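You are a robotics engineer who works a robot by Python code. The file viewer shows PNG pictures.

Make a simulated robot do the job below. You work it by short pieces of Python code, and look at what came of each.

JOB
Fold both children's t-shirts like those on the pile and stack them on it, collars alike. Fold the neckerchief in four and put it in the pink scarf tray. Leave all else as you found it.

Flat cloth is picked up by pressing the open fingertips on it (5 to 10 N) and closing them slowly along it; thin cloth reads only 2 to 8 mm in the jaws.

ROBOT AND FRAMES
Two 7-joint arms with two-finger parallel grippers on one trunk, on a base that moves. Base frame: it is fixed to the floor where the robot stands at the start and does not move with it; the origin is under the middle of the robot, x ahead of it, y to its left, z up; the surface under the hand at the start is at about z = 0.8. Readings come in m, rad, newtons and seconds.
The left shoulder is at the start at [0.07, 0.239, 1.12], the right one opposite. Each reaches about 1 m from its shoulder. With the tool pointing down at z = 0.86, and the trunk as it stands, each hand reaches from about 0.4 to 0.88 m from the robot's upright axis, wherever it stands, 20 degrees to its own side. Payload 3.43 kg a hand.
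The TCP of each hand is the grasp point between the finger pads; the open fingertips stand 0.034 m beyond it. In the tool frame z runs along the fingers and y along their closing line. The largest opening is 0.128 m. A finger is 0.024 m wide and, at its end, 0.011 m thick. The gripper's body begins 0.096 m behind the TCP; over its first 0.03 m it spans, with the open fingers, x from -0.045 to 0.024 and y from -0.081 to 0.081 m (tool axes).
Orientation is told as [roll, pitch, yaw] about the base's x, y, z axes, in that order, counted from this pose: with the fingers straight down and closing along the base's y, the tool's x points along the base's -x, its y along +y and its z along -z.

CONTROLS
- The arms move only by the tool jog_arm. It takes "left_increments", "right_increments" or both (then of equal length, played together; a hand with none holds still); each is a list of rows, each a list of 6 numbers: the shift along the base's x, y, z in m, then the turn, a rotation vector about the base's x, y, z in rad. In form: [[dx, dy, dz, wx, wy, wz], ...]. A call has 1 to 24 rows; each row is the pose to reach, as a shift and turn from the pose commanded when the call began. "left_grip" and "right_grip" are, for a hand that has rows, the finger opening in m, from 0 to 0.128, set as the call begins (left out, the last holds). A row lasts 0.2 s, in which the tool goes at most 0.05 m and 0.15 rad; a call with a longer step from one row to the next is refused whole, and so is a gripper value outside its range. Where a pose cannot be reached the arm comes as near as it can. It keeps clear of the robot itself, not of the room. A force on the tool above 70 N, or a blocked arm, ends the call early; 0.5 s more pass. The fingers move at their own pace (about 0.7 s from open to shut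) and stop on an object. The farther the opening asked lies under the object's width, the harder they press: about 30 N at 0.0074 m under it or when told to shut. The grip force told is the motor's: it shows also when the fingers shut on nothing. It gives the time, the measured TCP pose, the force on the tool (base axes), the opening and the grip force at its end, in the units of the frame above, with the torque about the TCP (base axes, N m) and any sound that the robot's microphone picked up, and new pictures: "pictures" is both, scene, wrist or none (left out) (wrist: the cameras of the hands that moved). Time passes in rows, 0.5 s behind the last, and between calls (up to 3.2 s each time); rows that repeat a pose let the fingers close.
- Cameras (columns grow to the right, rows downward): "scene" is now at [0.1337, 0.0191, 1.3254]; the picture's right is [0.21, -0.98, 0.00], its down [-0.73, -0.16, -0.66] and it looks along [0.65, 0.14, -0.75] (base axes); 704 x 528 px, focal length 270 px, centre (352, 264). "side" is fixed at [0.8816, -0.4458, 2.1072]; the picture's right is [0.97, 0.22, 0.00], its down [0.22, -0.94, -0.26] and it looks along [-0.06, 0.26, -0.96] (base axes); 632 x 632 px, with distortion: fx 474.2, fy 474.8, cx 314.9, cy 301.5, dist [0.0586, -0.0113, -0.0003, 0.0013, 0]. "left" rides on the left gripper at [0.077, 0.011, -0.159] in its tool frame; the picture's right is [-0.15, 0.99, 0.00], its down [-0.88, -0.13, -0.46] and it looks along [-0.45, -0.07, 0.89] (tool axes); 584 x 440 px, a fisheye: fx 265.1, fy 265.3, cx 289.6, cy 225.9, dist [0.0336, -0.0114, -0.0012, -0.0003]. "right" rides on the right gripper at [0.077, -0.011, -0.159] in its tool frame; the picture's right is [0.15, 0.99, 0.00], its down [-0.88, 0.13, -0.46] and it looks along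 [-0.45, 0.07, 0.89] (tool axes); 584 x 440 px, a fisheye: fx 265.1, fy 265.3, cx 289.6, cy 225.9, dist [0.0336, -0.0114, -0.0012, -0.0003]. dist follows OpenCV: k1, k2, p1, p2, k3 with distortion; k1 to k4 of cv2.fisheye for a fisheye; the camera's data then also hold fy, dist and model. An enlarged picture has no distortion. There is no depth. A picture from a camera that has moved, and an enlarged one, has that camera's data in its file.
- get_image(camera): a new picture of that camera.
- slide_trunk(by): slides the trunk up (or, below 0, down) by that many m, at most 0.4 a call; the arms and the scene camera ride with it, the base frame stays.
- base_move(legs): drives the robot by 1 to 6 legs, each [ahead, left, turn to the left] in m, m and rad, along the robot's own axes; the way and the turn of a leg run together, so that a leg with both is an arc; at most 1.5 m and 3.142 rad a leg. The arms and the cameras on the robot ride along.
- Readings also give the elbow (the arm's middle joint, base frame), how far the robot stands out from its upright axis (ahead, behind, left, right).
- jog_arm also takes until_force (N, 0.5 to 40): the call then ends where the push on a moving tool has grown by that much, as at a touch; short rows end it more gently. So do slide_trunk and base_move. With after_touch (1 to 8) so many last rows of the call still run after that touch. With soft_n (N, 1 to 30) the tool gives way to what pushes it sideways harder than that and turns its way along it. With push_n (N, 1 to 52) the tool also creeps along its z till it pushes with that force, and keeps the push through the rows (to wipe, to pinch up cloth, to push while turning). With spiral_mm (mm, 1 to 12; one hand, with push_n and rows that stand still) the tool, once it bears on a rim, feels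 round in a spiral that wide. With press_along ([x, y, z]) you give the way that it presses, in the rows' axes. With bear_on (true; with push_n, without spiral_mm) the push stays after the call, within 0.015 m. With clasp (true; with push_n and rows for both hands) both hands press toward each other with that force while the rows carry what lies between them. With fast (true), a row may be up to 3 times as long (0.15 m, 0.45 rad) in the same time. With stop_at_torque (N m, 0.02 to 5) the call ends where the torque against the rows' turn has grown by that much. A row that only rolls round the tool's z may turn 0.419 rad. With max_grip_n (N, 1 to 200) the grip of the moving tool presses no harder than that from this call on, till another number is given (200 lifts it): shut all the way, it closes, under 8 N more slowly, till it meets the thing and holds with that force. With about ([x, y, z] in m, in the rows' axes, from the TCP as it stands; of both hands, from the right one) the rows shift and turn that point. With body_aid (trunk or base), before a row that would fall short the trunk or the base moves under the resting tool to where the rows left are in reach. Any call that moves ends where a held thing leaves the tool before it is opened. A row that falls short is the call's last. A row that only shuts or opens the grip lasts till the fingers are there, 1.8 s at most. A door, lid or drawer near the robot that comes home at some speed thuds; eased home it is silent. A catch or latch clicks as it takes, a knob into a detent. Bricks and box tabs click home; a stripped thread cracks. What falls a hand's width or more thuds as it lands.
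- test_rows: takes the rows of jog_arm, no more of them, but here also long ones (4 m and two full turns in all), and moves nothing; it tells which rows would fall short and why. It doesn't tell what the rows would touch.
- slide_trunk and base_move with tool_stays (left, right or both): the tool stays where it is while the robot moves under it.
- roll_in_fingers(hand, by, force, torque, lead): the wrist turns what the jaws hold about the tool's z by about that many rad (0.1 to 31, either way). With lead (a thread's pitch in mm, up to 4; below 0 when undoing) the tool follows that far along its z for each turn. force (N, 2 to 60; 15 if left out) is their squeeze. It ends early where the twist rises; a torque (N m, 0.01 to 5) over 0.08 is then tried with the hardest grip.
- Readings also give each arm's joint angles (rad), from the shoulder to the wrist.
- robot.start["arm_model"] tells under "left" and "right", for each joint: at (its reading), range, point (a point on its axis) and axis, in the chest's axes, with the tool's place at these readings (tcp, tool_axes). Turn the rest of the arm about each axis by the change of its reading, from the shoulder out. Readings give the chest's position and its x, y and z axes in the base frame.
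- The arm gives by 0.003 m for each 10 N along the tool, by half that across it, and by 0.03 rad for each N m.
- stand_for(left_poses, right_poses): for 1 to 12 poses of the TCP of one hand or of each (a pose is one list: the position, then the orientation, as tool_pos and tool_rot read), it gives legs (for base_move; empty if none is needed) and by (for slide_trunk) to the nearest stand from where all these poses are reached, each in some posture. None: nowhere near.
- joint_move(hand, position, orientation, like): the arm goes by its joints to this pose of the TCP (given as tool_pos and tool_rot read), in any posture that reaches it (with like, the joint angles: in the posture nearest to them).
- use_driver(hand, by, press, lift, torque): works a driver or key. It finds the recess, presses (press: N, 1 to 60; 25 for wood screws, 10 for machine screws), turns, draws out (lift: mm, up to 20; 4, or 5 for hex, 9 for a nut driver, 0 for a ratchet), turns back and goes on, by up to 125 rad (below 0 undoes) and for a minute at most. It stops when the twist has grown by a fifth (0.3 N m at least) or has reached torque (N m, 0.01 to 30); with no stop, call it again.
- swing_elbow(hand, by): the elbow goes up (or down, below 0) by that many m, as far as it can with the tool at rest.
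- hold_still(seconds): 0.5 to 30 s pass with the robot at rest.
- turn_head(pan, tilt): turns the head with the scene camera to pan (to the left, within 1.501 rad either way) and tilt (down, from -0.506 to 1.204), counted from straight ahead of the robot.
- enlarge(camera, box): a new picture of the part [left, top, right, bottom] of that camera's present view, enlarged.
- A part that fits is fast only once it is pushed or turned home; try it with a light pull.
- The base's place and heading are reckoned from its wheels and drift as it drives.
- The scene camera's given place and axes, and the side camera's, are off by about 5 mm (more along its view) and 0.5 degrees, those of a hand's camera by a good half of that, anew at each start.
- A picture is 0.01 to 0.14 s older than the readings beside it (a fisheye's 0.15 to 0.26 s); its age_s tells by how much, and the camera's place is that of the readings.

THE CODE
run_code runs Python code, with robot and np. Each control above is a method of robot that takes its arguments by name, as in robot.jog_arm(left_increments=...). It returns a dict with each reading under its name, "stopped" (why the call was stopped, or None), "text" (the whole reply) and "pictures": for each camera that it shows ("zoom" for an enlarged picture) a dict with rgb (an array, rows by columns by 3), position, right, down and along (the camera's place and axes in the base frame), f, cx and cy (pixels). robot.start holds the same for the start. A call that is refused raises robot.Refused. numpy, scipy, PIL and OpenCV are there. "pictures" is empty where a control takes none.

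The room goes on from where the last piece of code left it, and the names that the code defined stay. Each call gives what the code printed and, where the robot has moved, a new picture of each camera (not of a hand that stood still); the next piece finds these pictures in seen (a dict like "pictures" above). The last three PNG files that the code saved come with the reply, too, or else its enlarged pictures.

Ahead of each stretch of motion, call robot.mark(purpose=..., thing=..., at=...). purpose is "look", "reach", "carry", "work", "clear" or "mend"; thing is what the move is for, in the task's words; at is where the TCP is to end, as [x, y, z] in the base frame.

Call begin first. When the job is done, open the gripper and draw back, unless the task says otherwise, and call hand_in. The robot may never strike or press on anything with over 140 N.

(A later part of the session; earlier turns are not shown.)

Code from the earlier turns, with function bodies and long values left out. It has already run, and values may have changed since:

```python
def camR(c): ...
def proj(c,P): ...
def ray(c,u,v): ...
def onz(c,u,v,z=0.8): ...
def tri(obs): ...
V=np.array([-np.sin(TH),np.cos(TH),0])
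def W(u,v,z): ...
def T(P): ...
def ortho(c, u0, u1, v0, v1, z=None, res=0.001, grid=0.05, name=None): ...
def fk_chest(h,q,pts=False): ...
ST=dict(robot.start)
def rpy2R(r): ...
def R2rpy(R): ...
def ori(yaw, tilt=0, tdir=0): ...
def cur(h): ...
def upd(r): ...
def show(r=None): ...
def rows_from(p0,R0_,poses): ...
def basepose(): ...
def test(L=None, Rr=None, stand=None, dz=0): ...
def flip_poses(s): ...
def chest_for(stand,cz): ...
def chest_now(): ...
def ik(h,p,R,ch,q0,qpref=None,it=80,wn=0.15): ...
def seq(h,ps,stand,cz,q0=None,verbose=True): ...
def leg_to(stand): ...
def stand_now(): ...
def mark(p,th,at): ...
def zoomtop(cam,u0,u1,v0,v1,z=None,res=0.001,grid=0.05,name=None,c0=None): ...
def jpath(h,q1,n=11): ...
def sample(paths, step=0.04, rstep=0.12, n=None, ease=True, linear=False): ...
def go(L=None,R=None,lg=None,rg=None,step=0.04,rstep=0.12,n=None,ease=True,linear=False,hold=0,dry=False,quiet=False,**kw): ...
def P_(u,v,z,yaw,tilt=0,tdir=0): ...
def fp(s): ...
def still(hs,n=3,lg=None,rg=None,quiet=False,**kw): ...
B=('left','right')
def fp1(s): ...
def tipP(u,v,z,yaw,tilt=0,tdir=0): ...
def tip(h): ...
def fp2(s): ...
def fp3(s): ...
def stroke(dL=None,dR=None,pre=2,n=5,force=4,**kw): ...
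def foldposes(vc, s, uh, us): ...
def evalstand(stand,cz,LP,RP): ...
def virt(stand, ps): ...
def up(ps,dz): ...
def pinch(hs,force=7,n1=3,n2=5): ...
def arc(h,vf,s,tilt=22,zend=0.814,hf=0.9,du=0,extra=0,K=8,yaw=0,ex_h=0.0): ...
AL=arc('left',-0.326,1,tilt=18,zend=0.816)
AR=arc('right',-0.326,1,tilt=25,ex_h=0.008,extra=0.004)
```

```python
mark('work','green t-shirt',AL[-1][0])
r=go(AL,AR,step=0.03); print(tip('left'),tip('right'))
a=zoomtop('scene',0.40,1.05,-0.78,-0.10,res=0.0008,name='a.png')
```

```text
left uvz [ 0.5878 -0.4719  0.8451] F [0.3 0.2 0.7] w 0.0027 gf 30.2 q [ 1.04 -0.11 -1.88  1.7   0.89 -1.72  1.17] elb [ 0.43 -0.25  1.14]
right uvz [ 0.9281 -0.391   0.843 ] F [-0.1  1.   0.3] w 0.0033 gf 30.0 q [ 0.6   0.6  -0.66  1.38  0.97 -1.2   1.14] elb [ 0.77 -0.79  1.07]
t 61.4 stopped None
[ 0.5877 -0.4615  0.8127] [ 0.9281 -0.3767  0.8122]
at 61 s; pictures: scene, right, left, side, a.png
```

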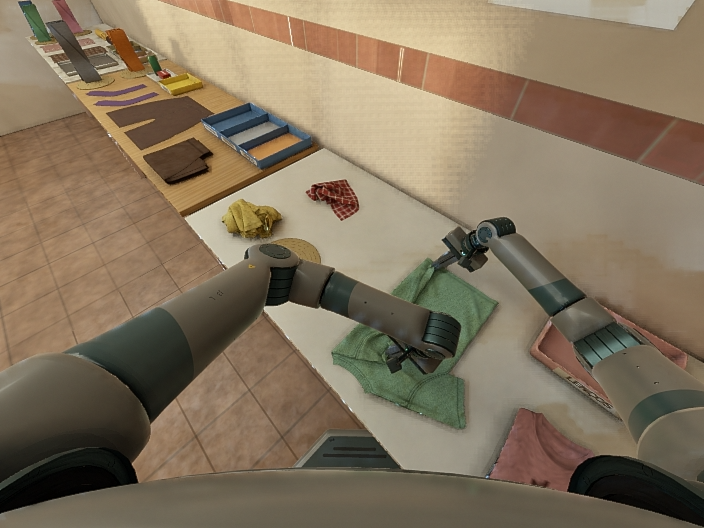

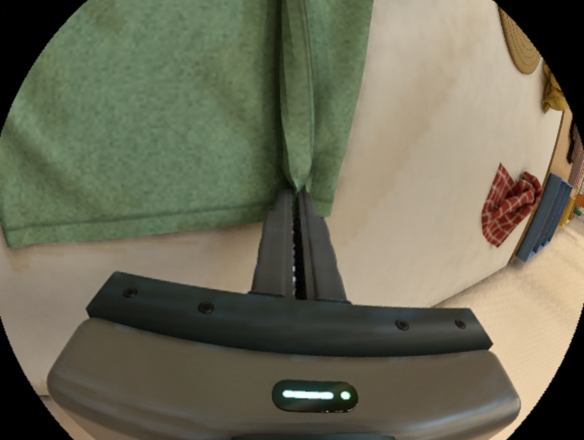

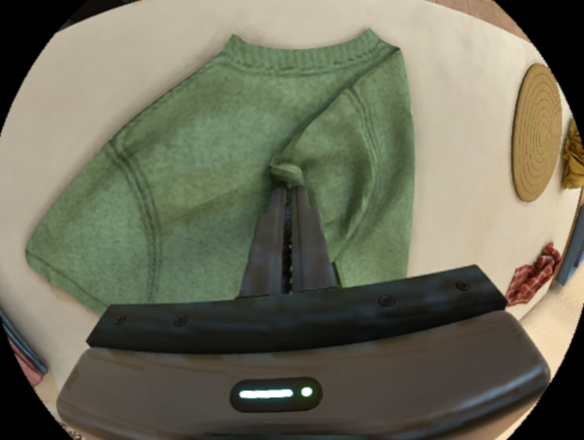

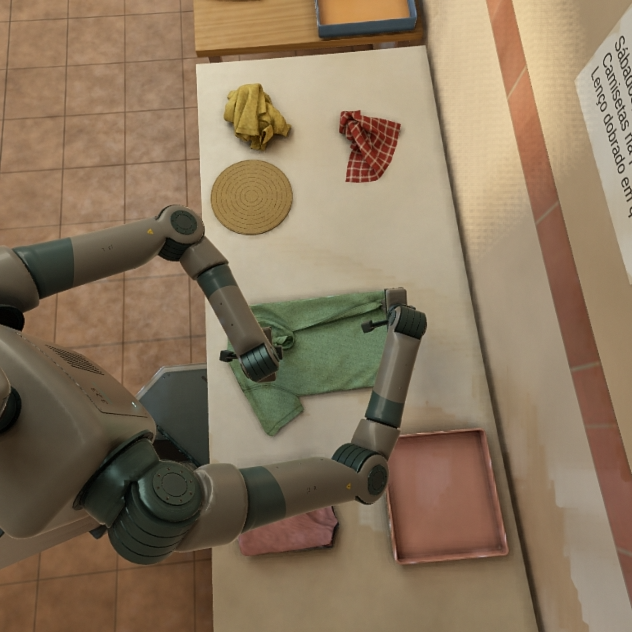

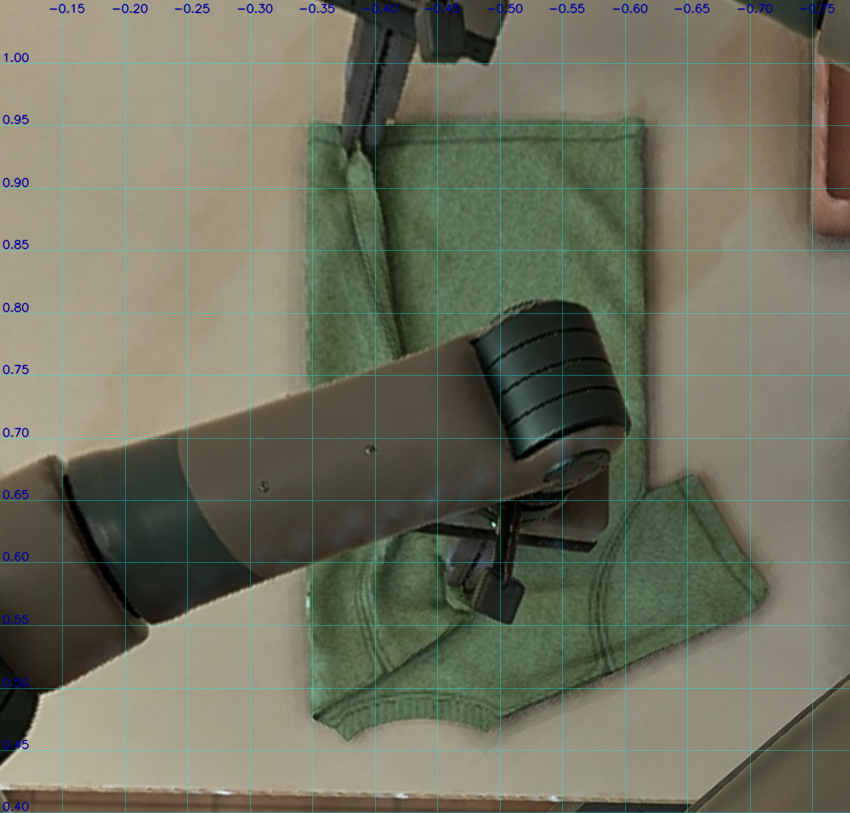

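```python
tl,tr=tip('left'),tip('right')
mark('work','green t-shirt',cur('left')[0]+0.012*V)
r=go([tipP(tl[0],tl[1]+0.012,0.815,0,18,90)],[tipP(tr[0],tr[1]+0.012,0.814,0,25,90)],n=1,quiet=True)
tl,tr=tip('left'),tip('right')
LL=[tipP(tl[0],tl[1]-0.01,0.821,0,15,90),tipP(tl[0],tl[1]-0.04,0.823,0,8,90),tipP(tl[0],tl[1]-0.07,0.86,0,0,90),P_(0.59,-0.60,0.93,0)]
RR=[tipP(tr[0],tr[1]-0.01,0.822,0,22,90),tipP(tr[0],tr[1]-0.04,0.822,0,14,90),tipP(tr[0],tr[1]-0.07,0.86,0,6,90),P_(0.925,-0.54,0.92,0)]
mark('clear','green t-shirt',LL[-1][0])
r=go(LL,RR,lg=0.035,rg=0.035,step=0.022)
ortho(robot.get_image(camera='right')['pictures']['right'],0.62,1.02,-0.70,-0.25,res=0.0007,name='c.png');
ortho(robot.get_image(camera='left')['pictures']['left'],0.42,0.82,-0.75,-0.3,res=0.0007,name='b.png');
a=zoomtop('side',0.40,1.05,-0.78,-0.10,res=0.0008,name='a.png')
```

```text
left uvz [ 0.5908 -0.6003  0.9265] F [-0.6  0.4 -0.3] w 0.0347 gf 0.0 q [ 1.03 -0.22 -1.71  1.8   1.05 -1.68  1.25] elb [ 0.46 -0.29  1.14]
right uvz [ 0.9252 -0.5418  0.9192] F [ 0.  -1.  -0.5] w 0.0351 gf 0.1 q [ 0.66  0.83 -0.72  1.67  1.01 -1.68  1.32] elb [ 0.81 -0.86  1.13]
t 64.8 stopped None
at 65 s; pictures: scene, right, left, side, c.png, b.png, a.png
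```

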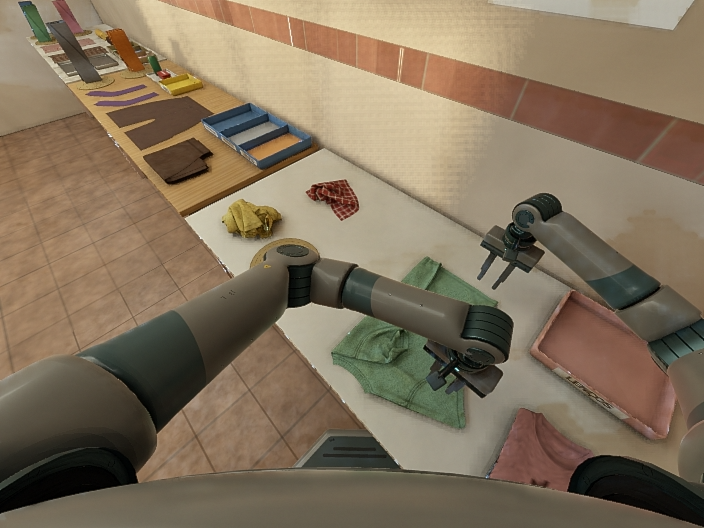

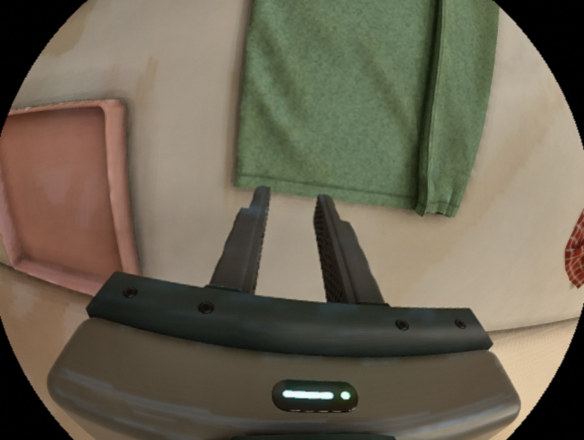

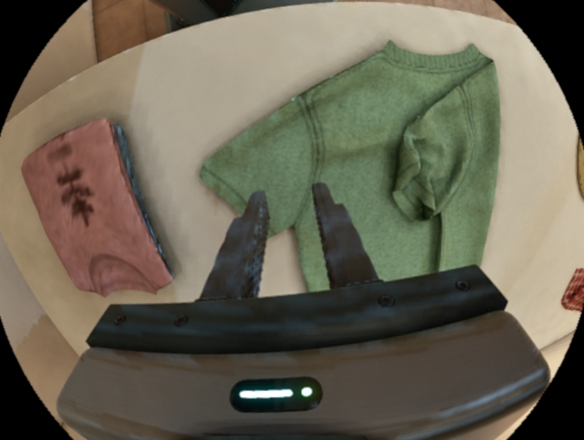

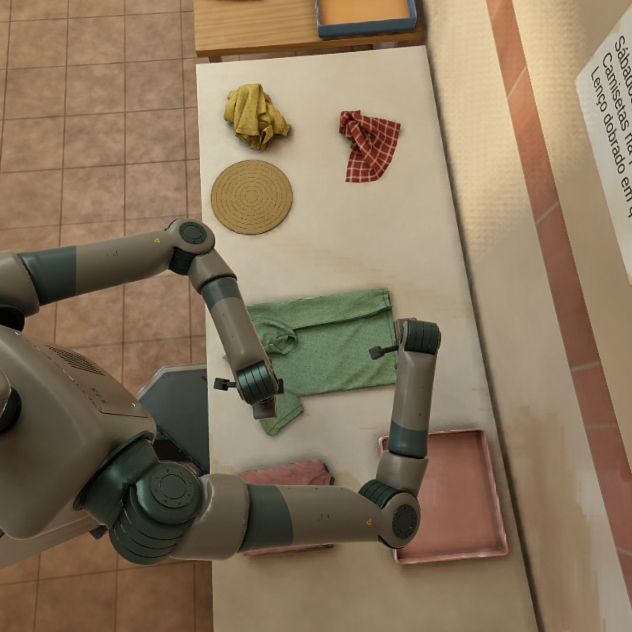

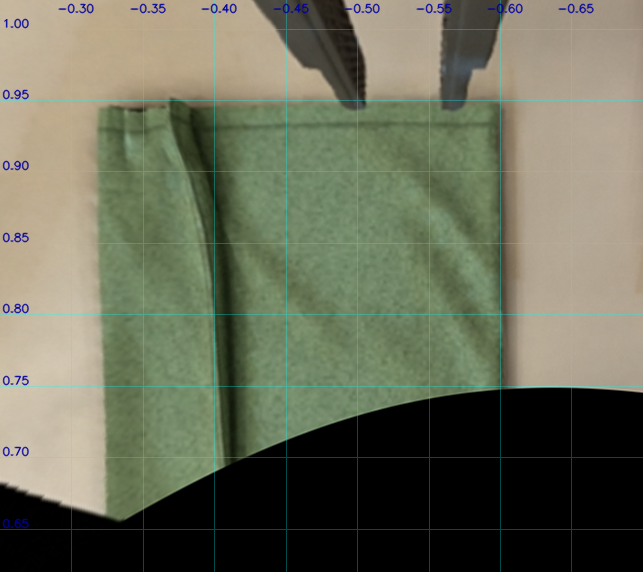

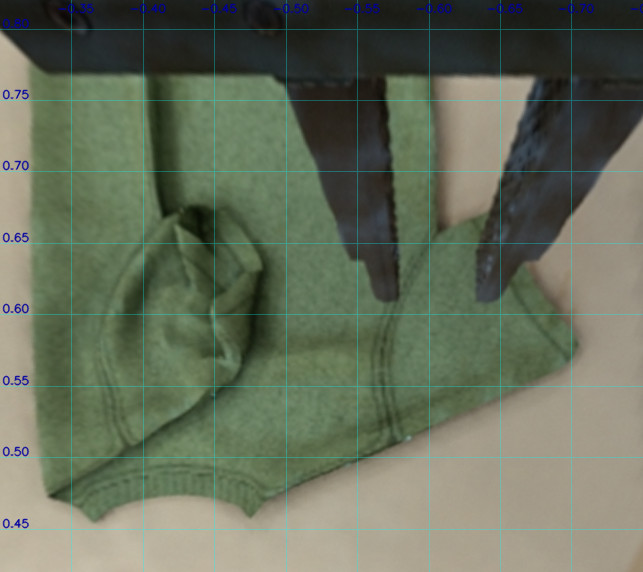

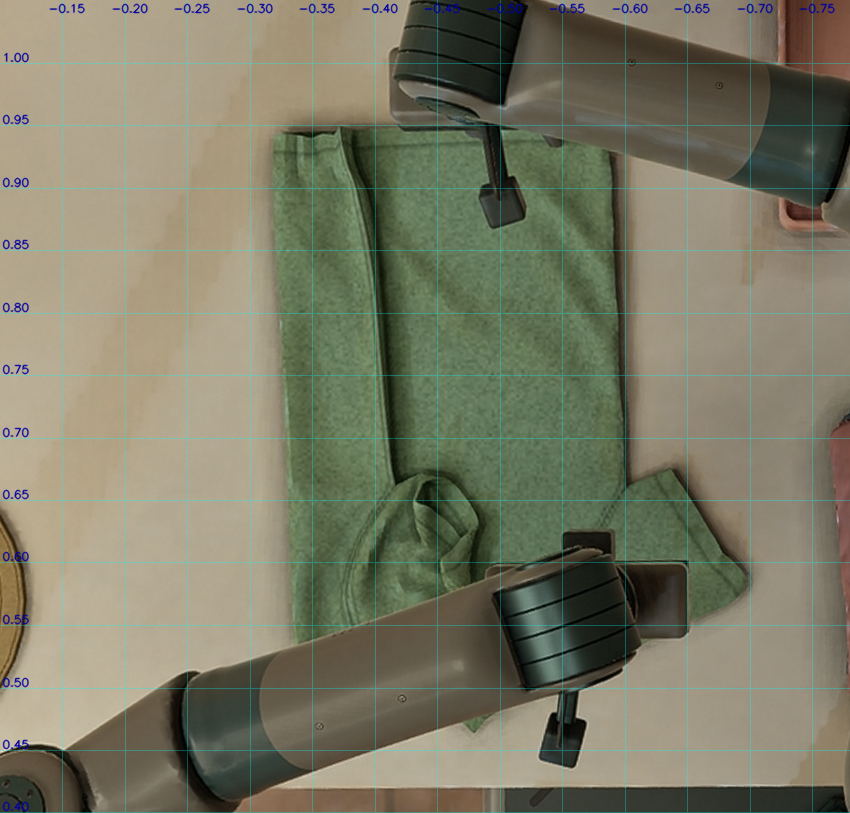

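```python
a=robot.enlarge(camera='left',box=[370,70,510,240])['pictures']['zoom']
b=robot.enlarge(camera='right',box=[380,120,500,240])['pictures']['zoom']
c=robot.enlarge(camera='side',box=[240,290,320,370])['pictures']['zoom']
```

```text
at 65 s; pictures: 090_zoom.png, 091_zoom.png, 092_zoom.png
```

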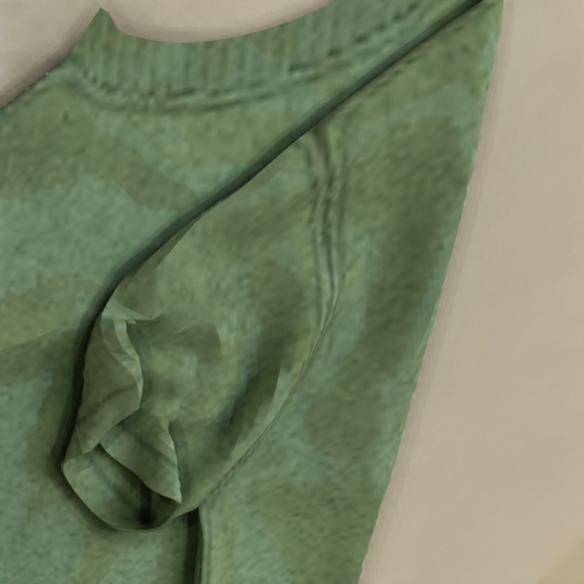

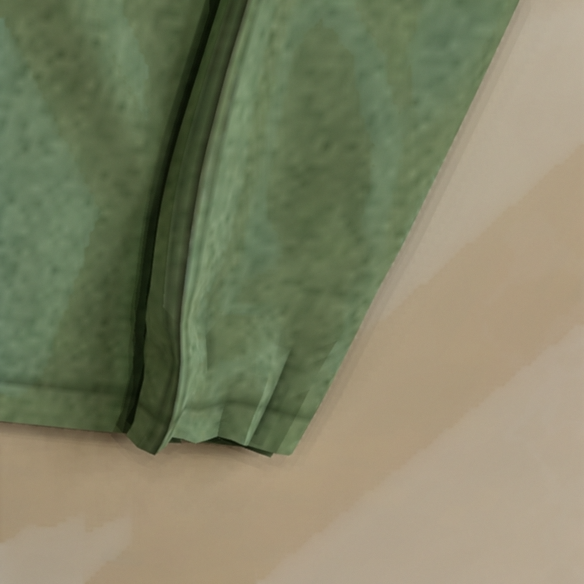

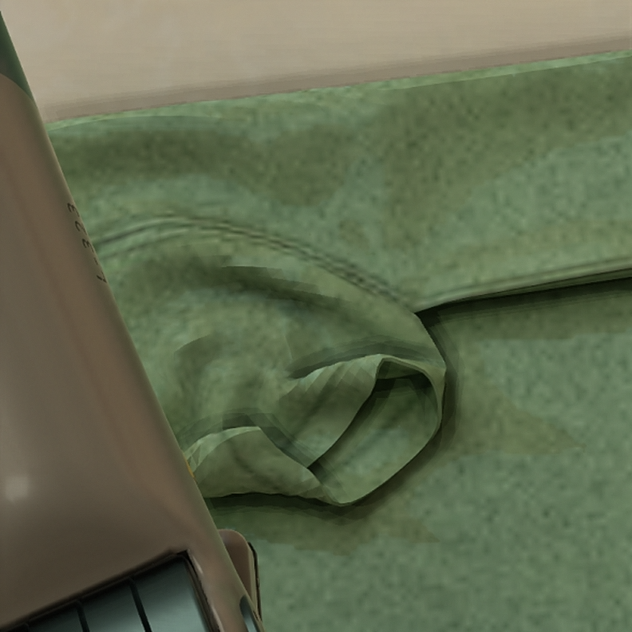

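```python
LL=[tipP(0.597,-0.45,0.865,0,8,-90),tipP(0.598,-0.412,0.83,0,12,-90),tipP(0.598,-0.422,0.8095,0,12,-90),tipP(0.597,-0.47,0.8085,0,12,-90),tipP(0.595,-0.525,0.810,0,12,-90),tipP(0.59,-0.57,0.85,0,6,-90),P_(0.585,-0.63,0.90,0)]
RR=[tipP(0.93,-0.39,0.86,0,0,-90),tipP(0.932,-0.338,0.83,0,4,-90),tipP(0.932,-0.345,0.8085,0,4,-90),tipP(0.932,-0.38,0.8075,0,4,-90),tipP(0.932,-0.42,0.809,0,4,-90),tipP(0.93,-0.47,0.85,0,2,-90),P_(0.925,-0.55,0.90,0)]
mark('work','green t-shirt',LL[4][0])
r=go(LL,RR,lg=0.0,rg=0.0,step=0.026)
a=robot.enlarge(camera='left',box=[330,40,560,270])['pictures']['zoom']
ortho(robot.get_image(camera='right')['pictures']['right'],0.62,1.02,-0.70,-0.25,res=0.0007,name='c.png');
ortho(robot.get_image(camera='left')['pictures']['left'],0.42,0.82,-0.75,-0.3,res=0.0007,name='b.png');
a=zoomtop('side',0.40,1.05,-0.78,-0.10,res=0.0008,name='a.png')
```

```text
left uvz [ 0.5836 -0.6293  0.9049] F [-0.5  0.4 -0.3] w 0.0 gf 22.3 q [ 0.95 -0.26 -1.74  1.76  0.98 -1.69  1.26] elb [ 0.45 -0.32  1.12]
right uvz [ 0.926  -0.5467  0.9008] F [-0.3  0.2 -0.3] w 0.0001 gf 23.2 q [ 0.64  0.83 -0.74  1.64  1.   -1.66  1.3 ] elb [ 0.8  -0.87  1.13]
t 69.7 stopped None
at 70 s; pictures: scene, right, left, side, c.png, b.png, a.png
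```

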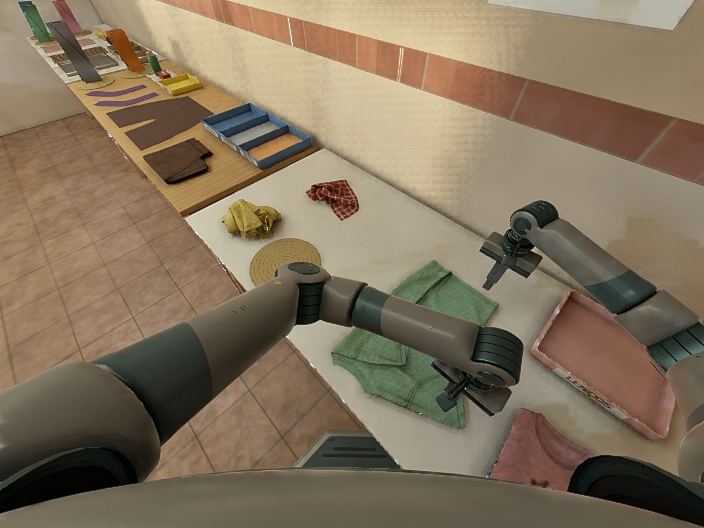

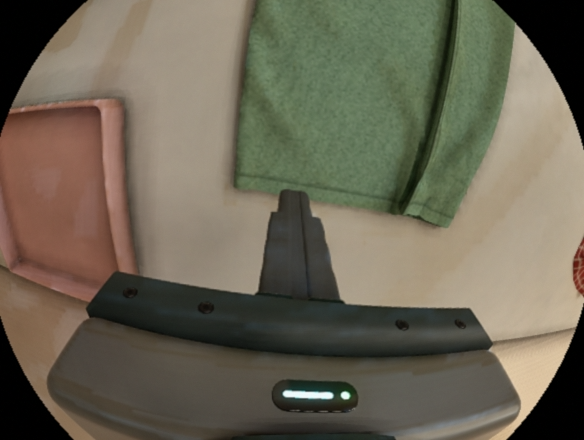

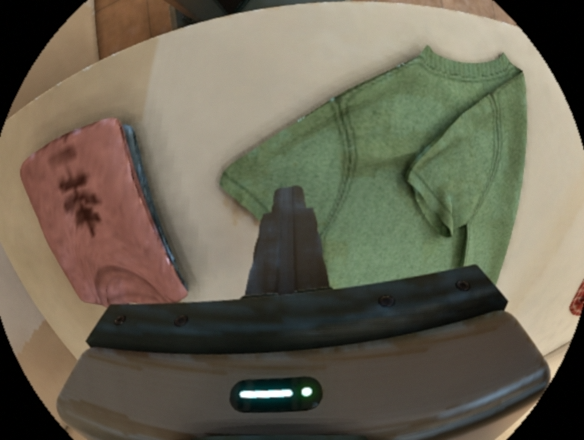

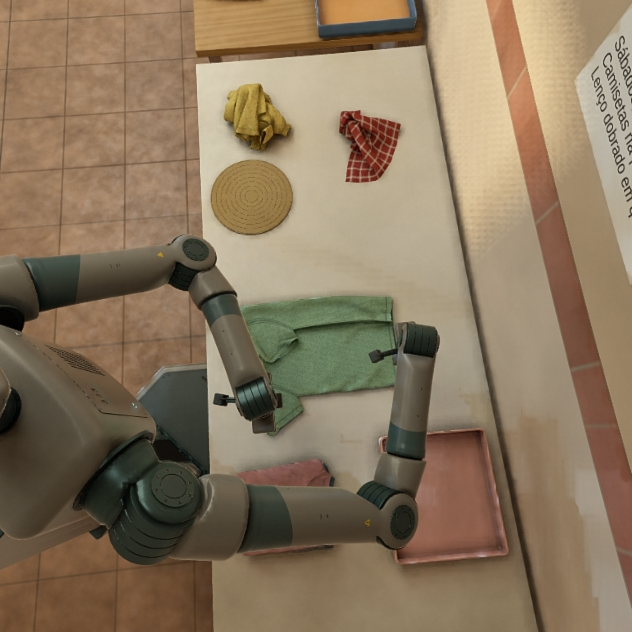

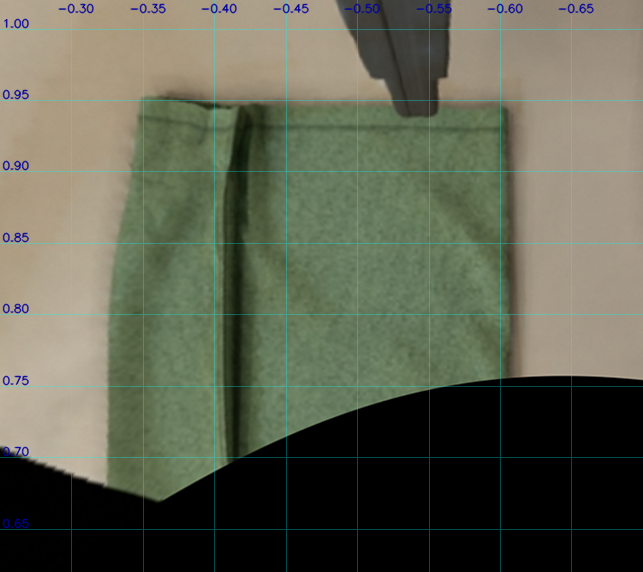

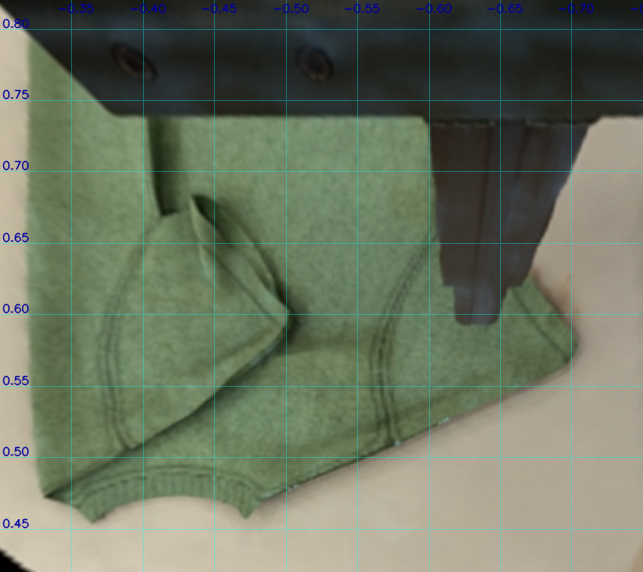

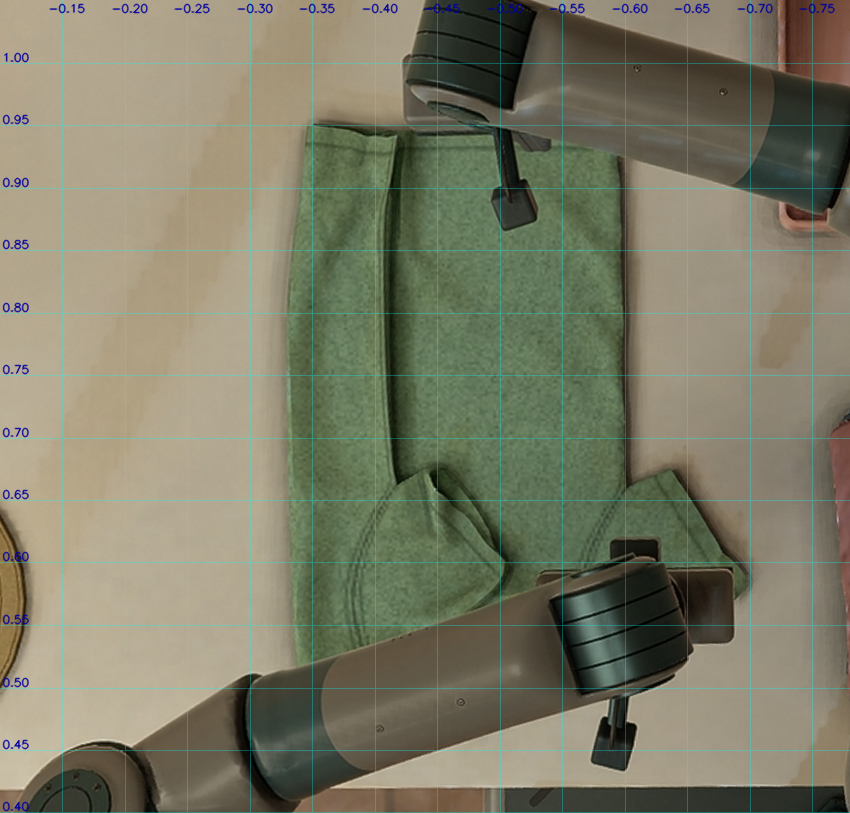

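```python
mark('reach','green t-shirt',W(0.582,-0.6755,0.836))
r=go([P_(0.582,-0.673,0.865,0),P_(0.582,-0.6755,0.84,0)],[P_(0.926,-0.581,0.865,0),P_(0.926,-0.5825,0.84,0)],lg=0.035,rg=0.035,step=0.025)
r=pinch(B)
a=zoomtop('side',0.40,1.05,-0.78,-0.10,res=0.0008,name='a.png')
```

```text
left uvz [ 0.5841 -0.667   0.872 ] F [-0.4 -0.3  0.3] w 0.035 gf 0.1 q [ 0.9  -0.33 -1.8   1.65  0.94 -1.63  1.26] elb [ 0.45 -0.35  1.11]
right uvz [ 0.9255 -0.5792  0.8692] F [-0.1  0.   0.2] w 0.0349 gf 0.0 q [ 0.55  0.88 -0.72  1.64  1.   -1.57  1.27] elb [ 0.8  -0.89  1.13]
t 70.9 stopped None
  >> ["left hand out of reach, approached as far as the arm can: row 3 (row 3: the arm would meet the robot's body; short by 0.004 m and 0.0 rad)"]
pressed [(np.float64(0.858), -0.3), (np.float64(0.8537), -0.3)]
left uvz [ 0.5833 -0.6692  0.849 ] F [-0.4  0.1 -1. ] w 0.0001 gf 20.0 q [ 0.87 -0.32 -1.83  1.61  0.91 -1.59  1.24] elb [ 0.45 -0.36  1.1 ]
right uvz [ 0.926  -0.5798  0.8422] F [-0.4  0.2 -0.5] w 0.0001 gf 19.9 q [ 0.53  0.85 -0.73  1.59  0.97 -1.52  1.25] elb [ 0.79 -0.89  1.12]
t 75.1 stopped None
at 75 s; pictures: scene, right, left, side, a.png
```

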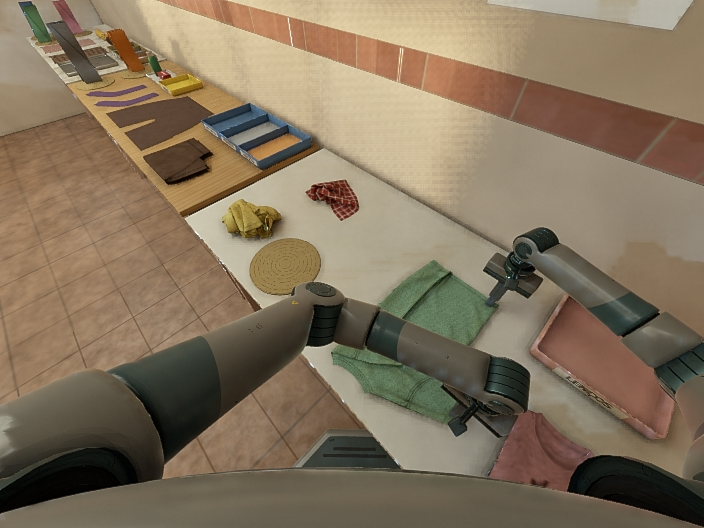

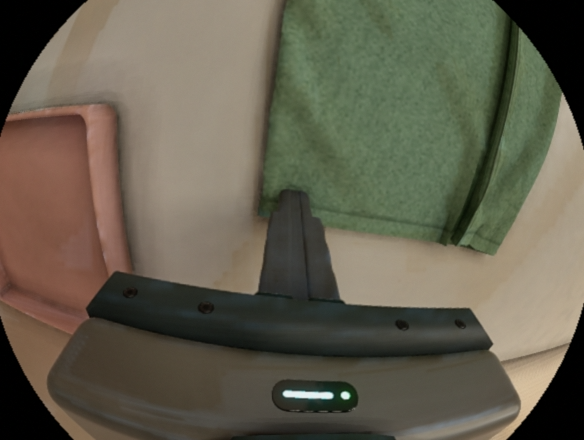

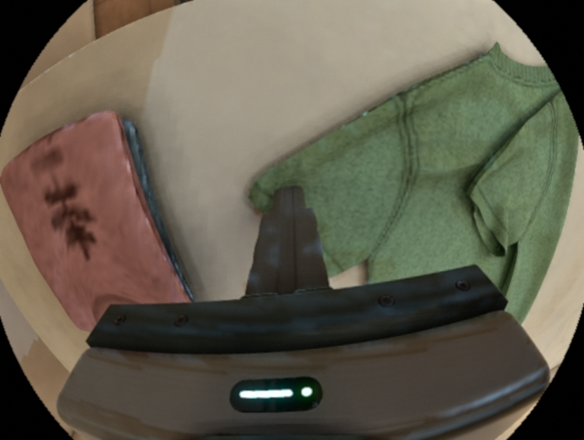

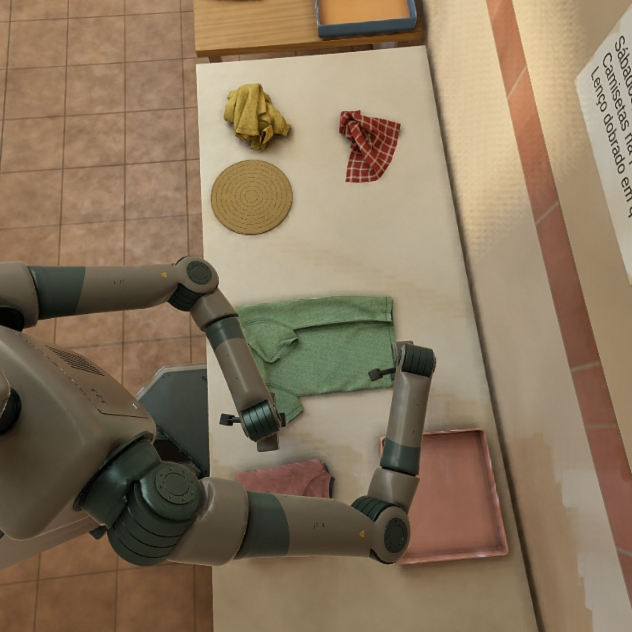

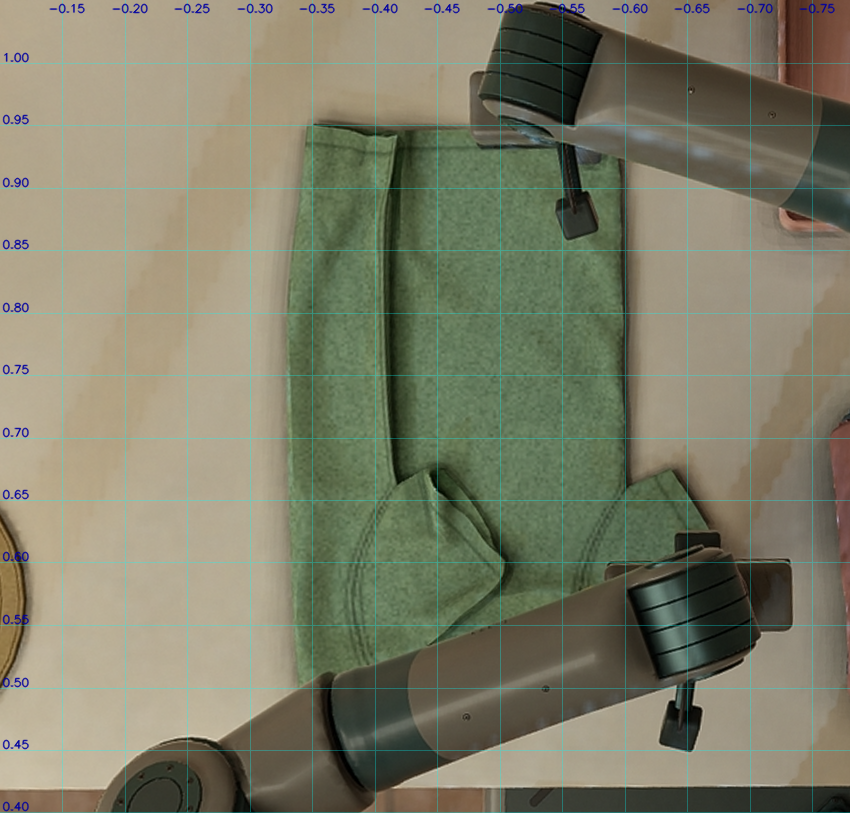

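```python
def arc0(t,vf,s,tilt=22,zend=0.814,hf=0.9,du=0,extra=0,K=8,yaw=0,ex_h=0.0):
    r=abs(t[1]-vf); out=[]
    for a in np.linspace(0,np.pi,K+1)[1:]:
        f=a/np.pi
        out.append(tipP(t[0]+du*f,vf+s*r*np.cos(a)-s*extra*f,t[2]+(zend-t[2])*f+(hf*r+ex_h)*np.sin(a),yaw,tilt*f,90*s))
    return out
for vv in (-0.675,-0.67):
    LP=[P_(0.583,vv,0.836,0)]+arc0((0.583,vv,0.802),-0.542,-1,tilt=20,zend=0.82); RP=[P_(0.926,-0.582,0.836,0)]+arc0((0.926,-0.582,0.802),-0.542,-1,tilt=20,ex_h=0.008)
    print(vv,test(LP,RP))
```

```text
-0.675 left hand would fall short: row 1 (row 1: the arm would meet the robot's body; short by 0.01 m and 0.0 rad; another posture of the arm reaches the last pose; with body_aid the robot looks for a place from which the rows are in reach)
-0.67 every row is in reach
at 75 s; pictures: scene, side
```

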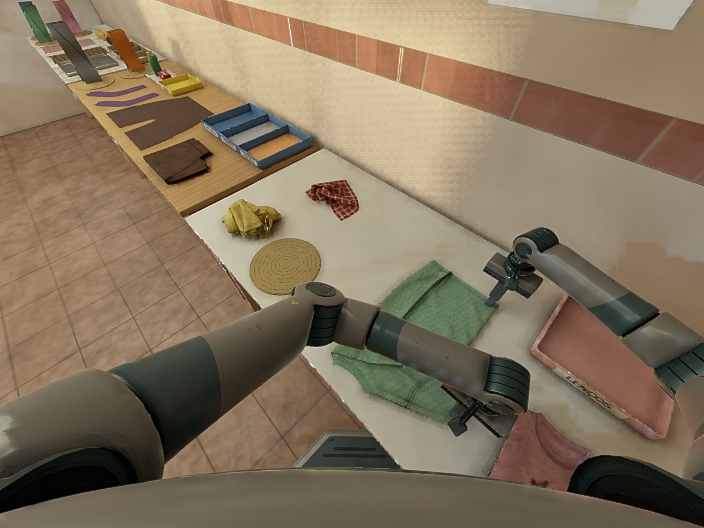

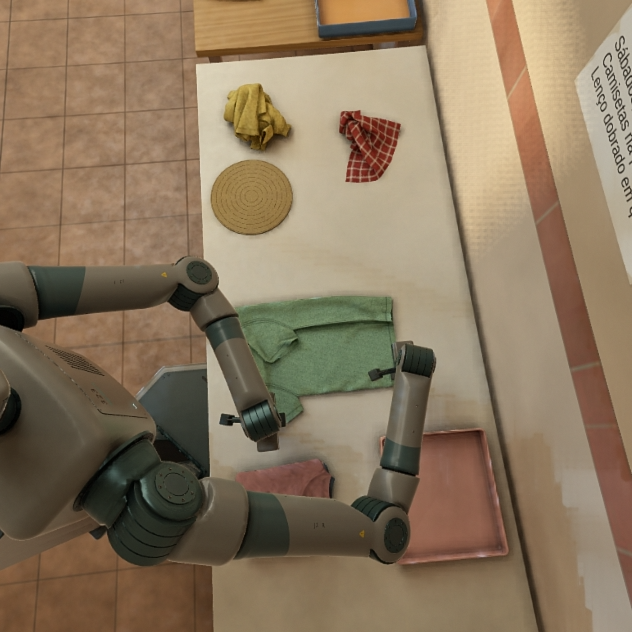

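```python
def pinch(hs,force=7,n1=3,n2=5):
    for i in range(3):
        r=still(hs,n1,push_n=force,quiet=True)
        if min(r[h+'_force'][2] for h in hs)>force*0.5: break
    else:
        print('NO CONTACT'); show(r); return r
    print('pressed',[(round(float(T(ST[h+'_tool_pos'])[2]),4),ST[h+'_force'][2]) for h in hs])
    return still(hs,n2,lg=0.0,rg=0.0,push_n=force,max_grip_n=25)
mark('mend','green t-shirt',W(0.583,-0.669,0.836))
r=go([P_(0.583,-0.669,0.840,0)],[P_(0.926,-0.582,0.840,0)],lg=0.035,rg=0.035,n=2)
mark('reach','green t-shirt',W(0.583,-0.669,0.836))
r=pinch(B)
a=zoomtop('side',0.40,1.05,-0.78,-0.10,res=0.0008,name='a.png')
```

```text
left uvz [ 0.5822 -0.668   0.839 ] F [0.2 0.3 0.4] w 0.0353 gf 0.1 q [ 0.86 -0.32 -1.84  1.6   0.9  -1.57  1.24] elb [ 0.44 -0.36  1.1 ]
right uvz [ 0.9262 -0.5842  0.8385] F [ 0.6  0.  -0.4] w 0.035 gf 0.0 q [ 0.53  0.85 -0.74  1.59  0.96 -1.52  1.25] elb [ 0.79 -0.89  1.11]
t 76.0 stopped None
pressed [(0.8368, 9.1), (0.8376, 7.3)]
left uvz [ 0.5846 -0.6678  0.8369] F [-1.  -0.5  6.1] w 0.0023 gf 30.7 q [ 0.86 -0.32 -1.84  1.59  0.89 -1.57  1.23] elb [ 0.44 -0.36  1.09]
right uvz [ 0.9252 -0.5828  0.8377] F [1.6 0.1 6.3] w 0.0044 gf 24.9 q [ 0.52  0.85 -0.73  1.58  0.95 -1.5   1.24] elb [ 0.79 -0.89  1.11]
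t 79.0 stopped None
at 79 s; pictures: scene, right, left, side, a.png
```

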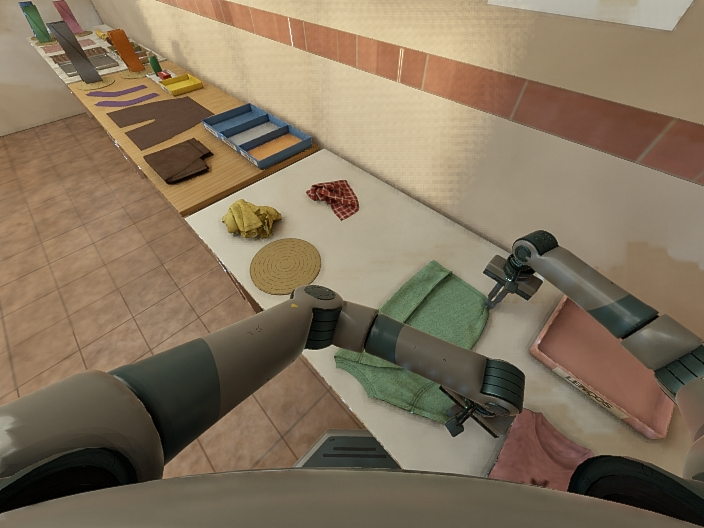

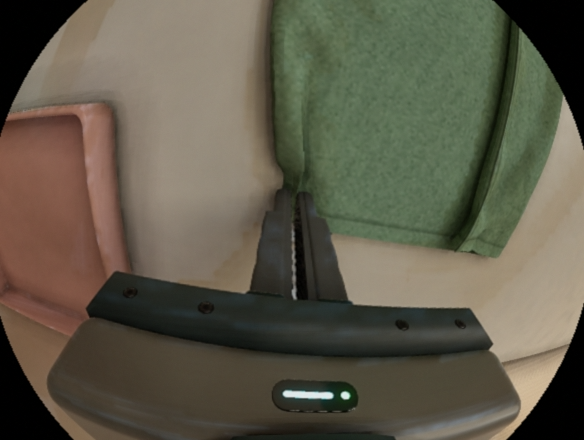

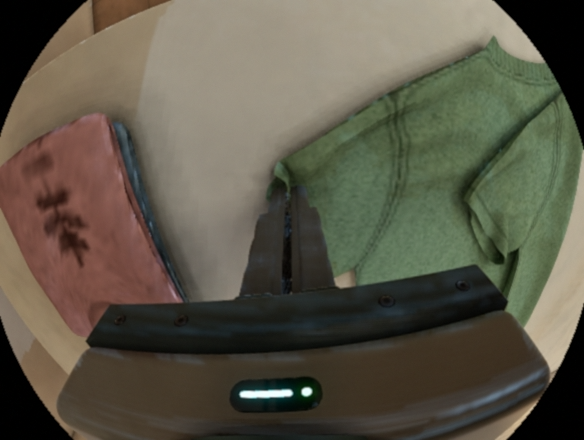

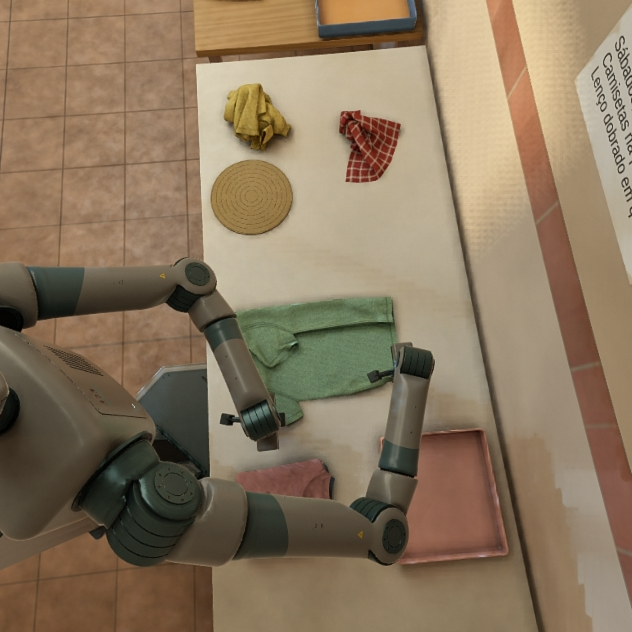

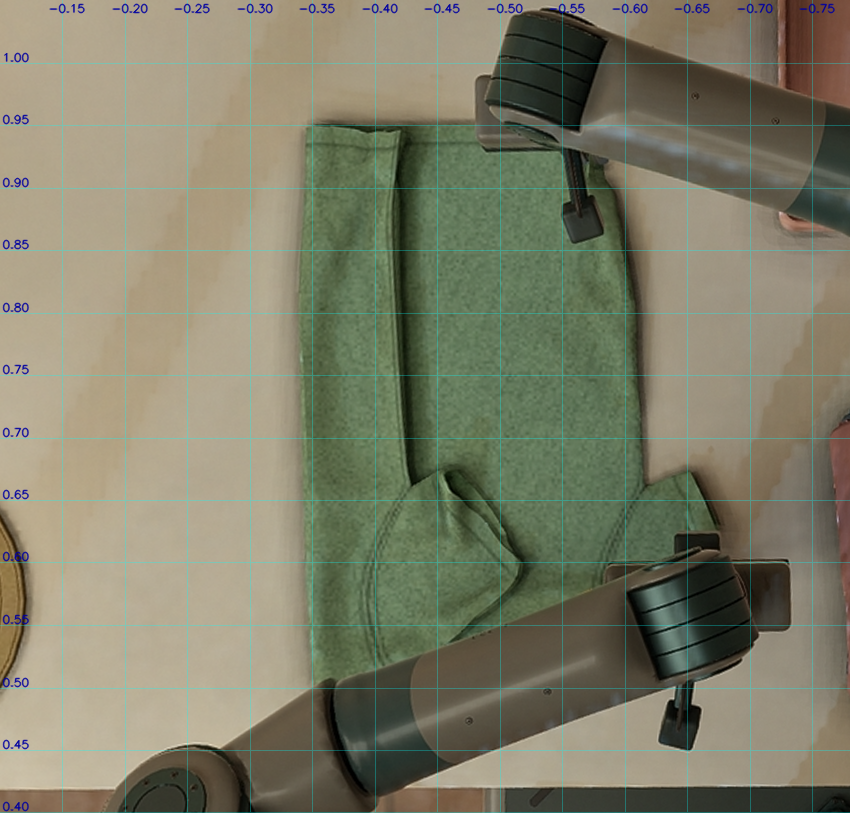

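```python
AL=arc('left',-0.543,-1,tilt=20,zend=0.822,hf=0.85); AR=arc('right',-0.543,-1,tilt=20,ex_h=0.008,extra=0.004)
mark('work','green t-shirt',AL[-1][0])
r=go(AL,AR,step=0.03); print(tip('left'),tip('right'))
a=zoomtop('side',0.40,1.05,-0.78,-0.10,res=0.0008,name='a.png')
```

```text
left uvz [ 0.5815 -0.407   0.8504] F [1.2 0.2 0.2] w 0.0023 gf 29.8 q [ 0.92  0.29 -1.5   1.71  1.21 -1.33  0.6 ] elb [ 0.3  -0.15  1.1 ]
right uvz [ 0.9267 -0.4879  0.8408] F [-0.6 -0.2  0.3] w 0.0043 gf 25.1 q [ 0.82  0.51 -0.94  1.18  0.8  -1.83  1.25] elb [ 0.79 -0.72  1.11]
t 82.4 stopped None
[ 0.5814 -0.4185  0.8184] [ 0.9267 -0.4998  0.8089]
at 82 s; pictures: scene, right, left, side, a.png
```

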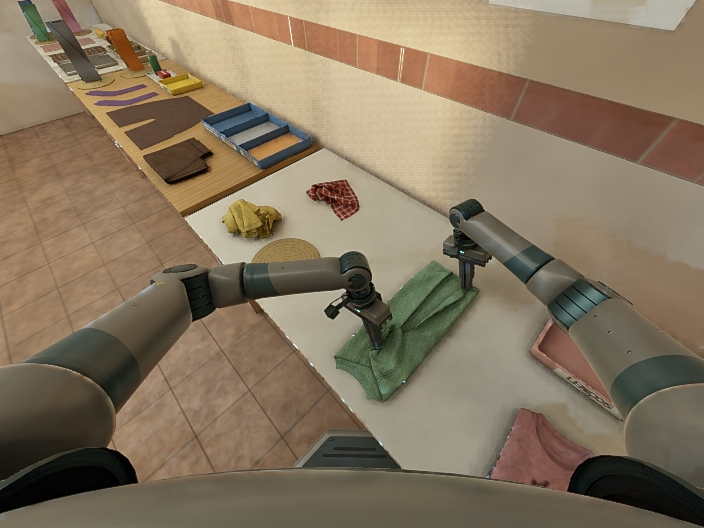

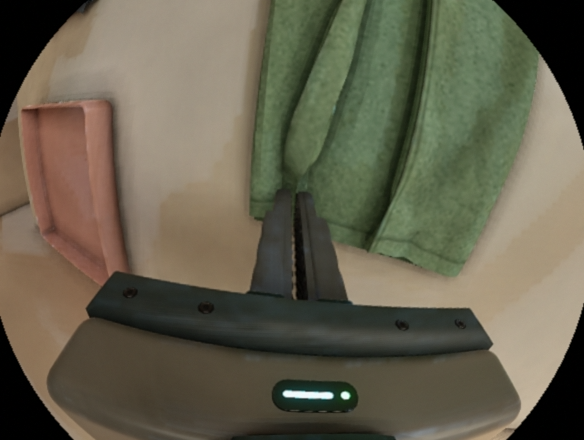

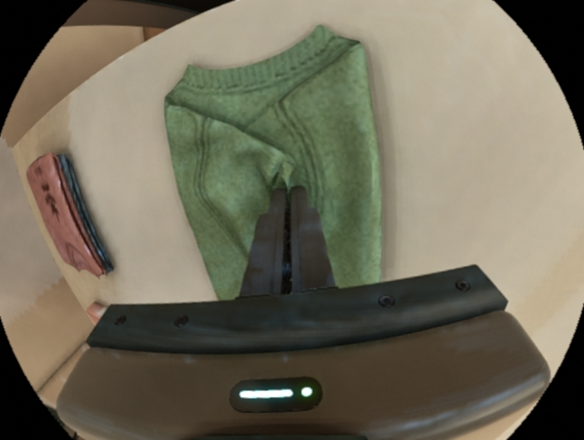

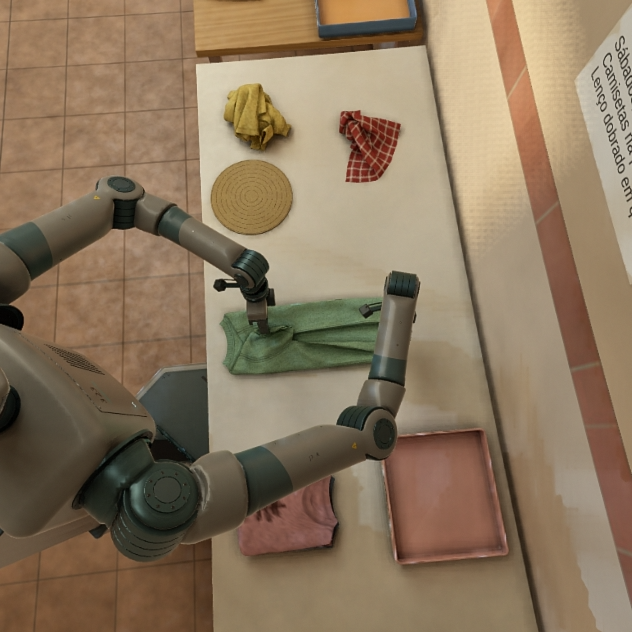

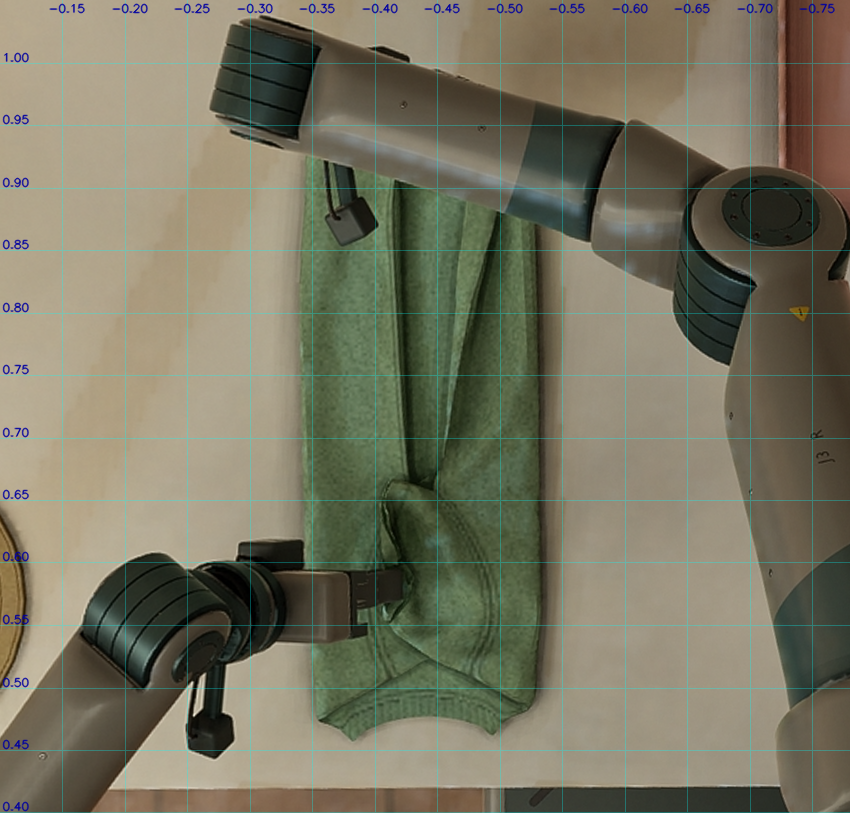

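```python
STC=(0.175,-0.44,0)
tl=virt(STC,[P_(0.87,-0.335,0.95,-90)])[0]; tr=virt(STC,[P_(0.87,-0.545,0.95,90)])[0]
LL=[tipP(0.582,-0.412,0.820,0,8,-90),tipP(0.584,-0.39,0.8145,0,-5,-90),tipP(0.585,-0.345,0.815,0,-8,-90),tipP(0.59,-0.30,0.865,-8,-4,-90),tl]
RR=[tipP(0.927,-0.495,0.814,0,8,-90),tipP(0.927,-0.476,0.8125,0,-3,-90),tipP(0.927,-0.448,0.814,0,-6,-90),tipP(0.915,-0.42,0.865,12,-3,-90),tr]
mark('clear','green t-shirt',tl[0])
r=go(LL[:4],RR[:4],lg=0.028,rg=0.028,step=0.02,quiet=True)
go(LL[4:],RR[4:],rstep=0.14,dry=True)
a=zoomtop('scene',0.40,1.05,-0.7,-0.20,res=0.0008,name='a.png')
```

```text
17 rows; every row is in reach
at 85 s; pictures: scene, right, left, side, a.png
```

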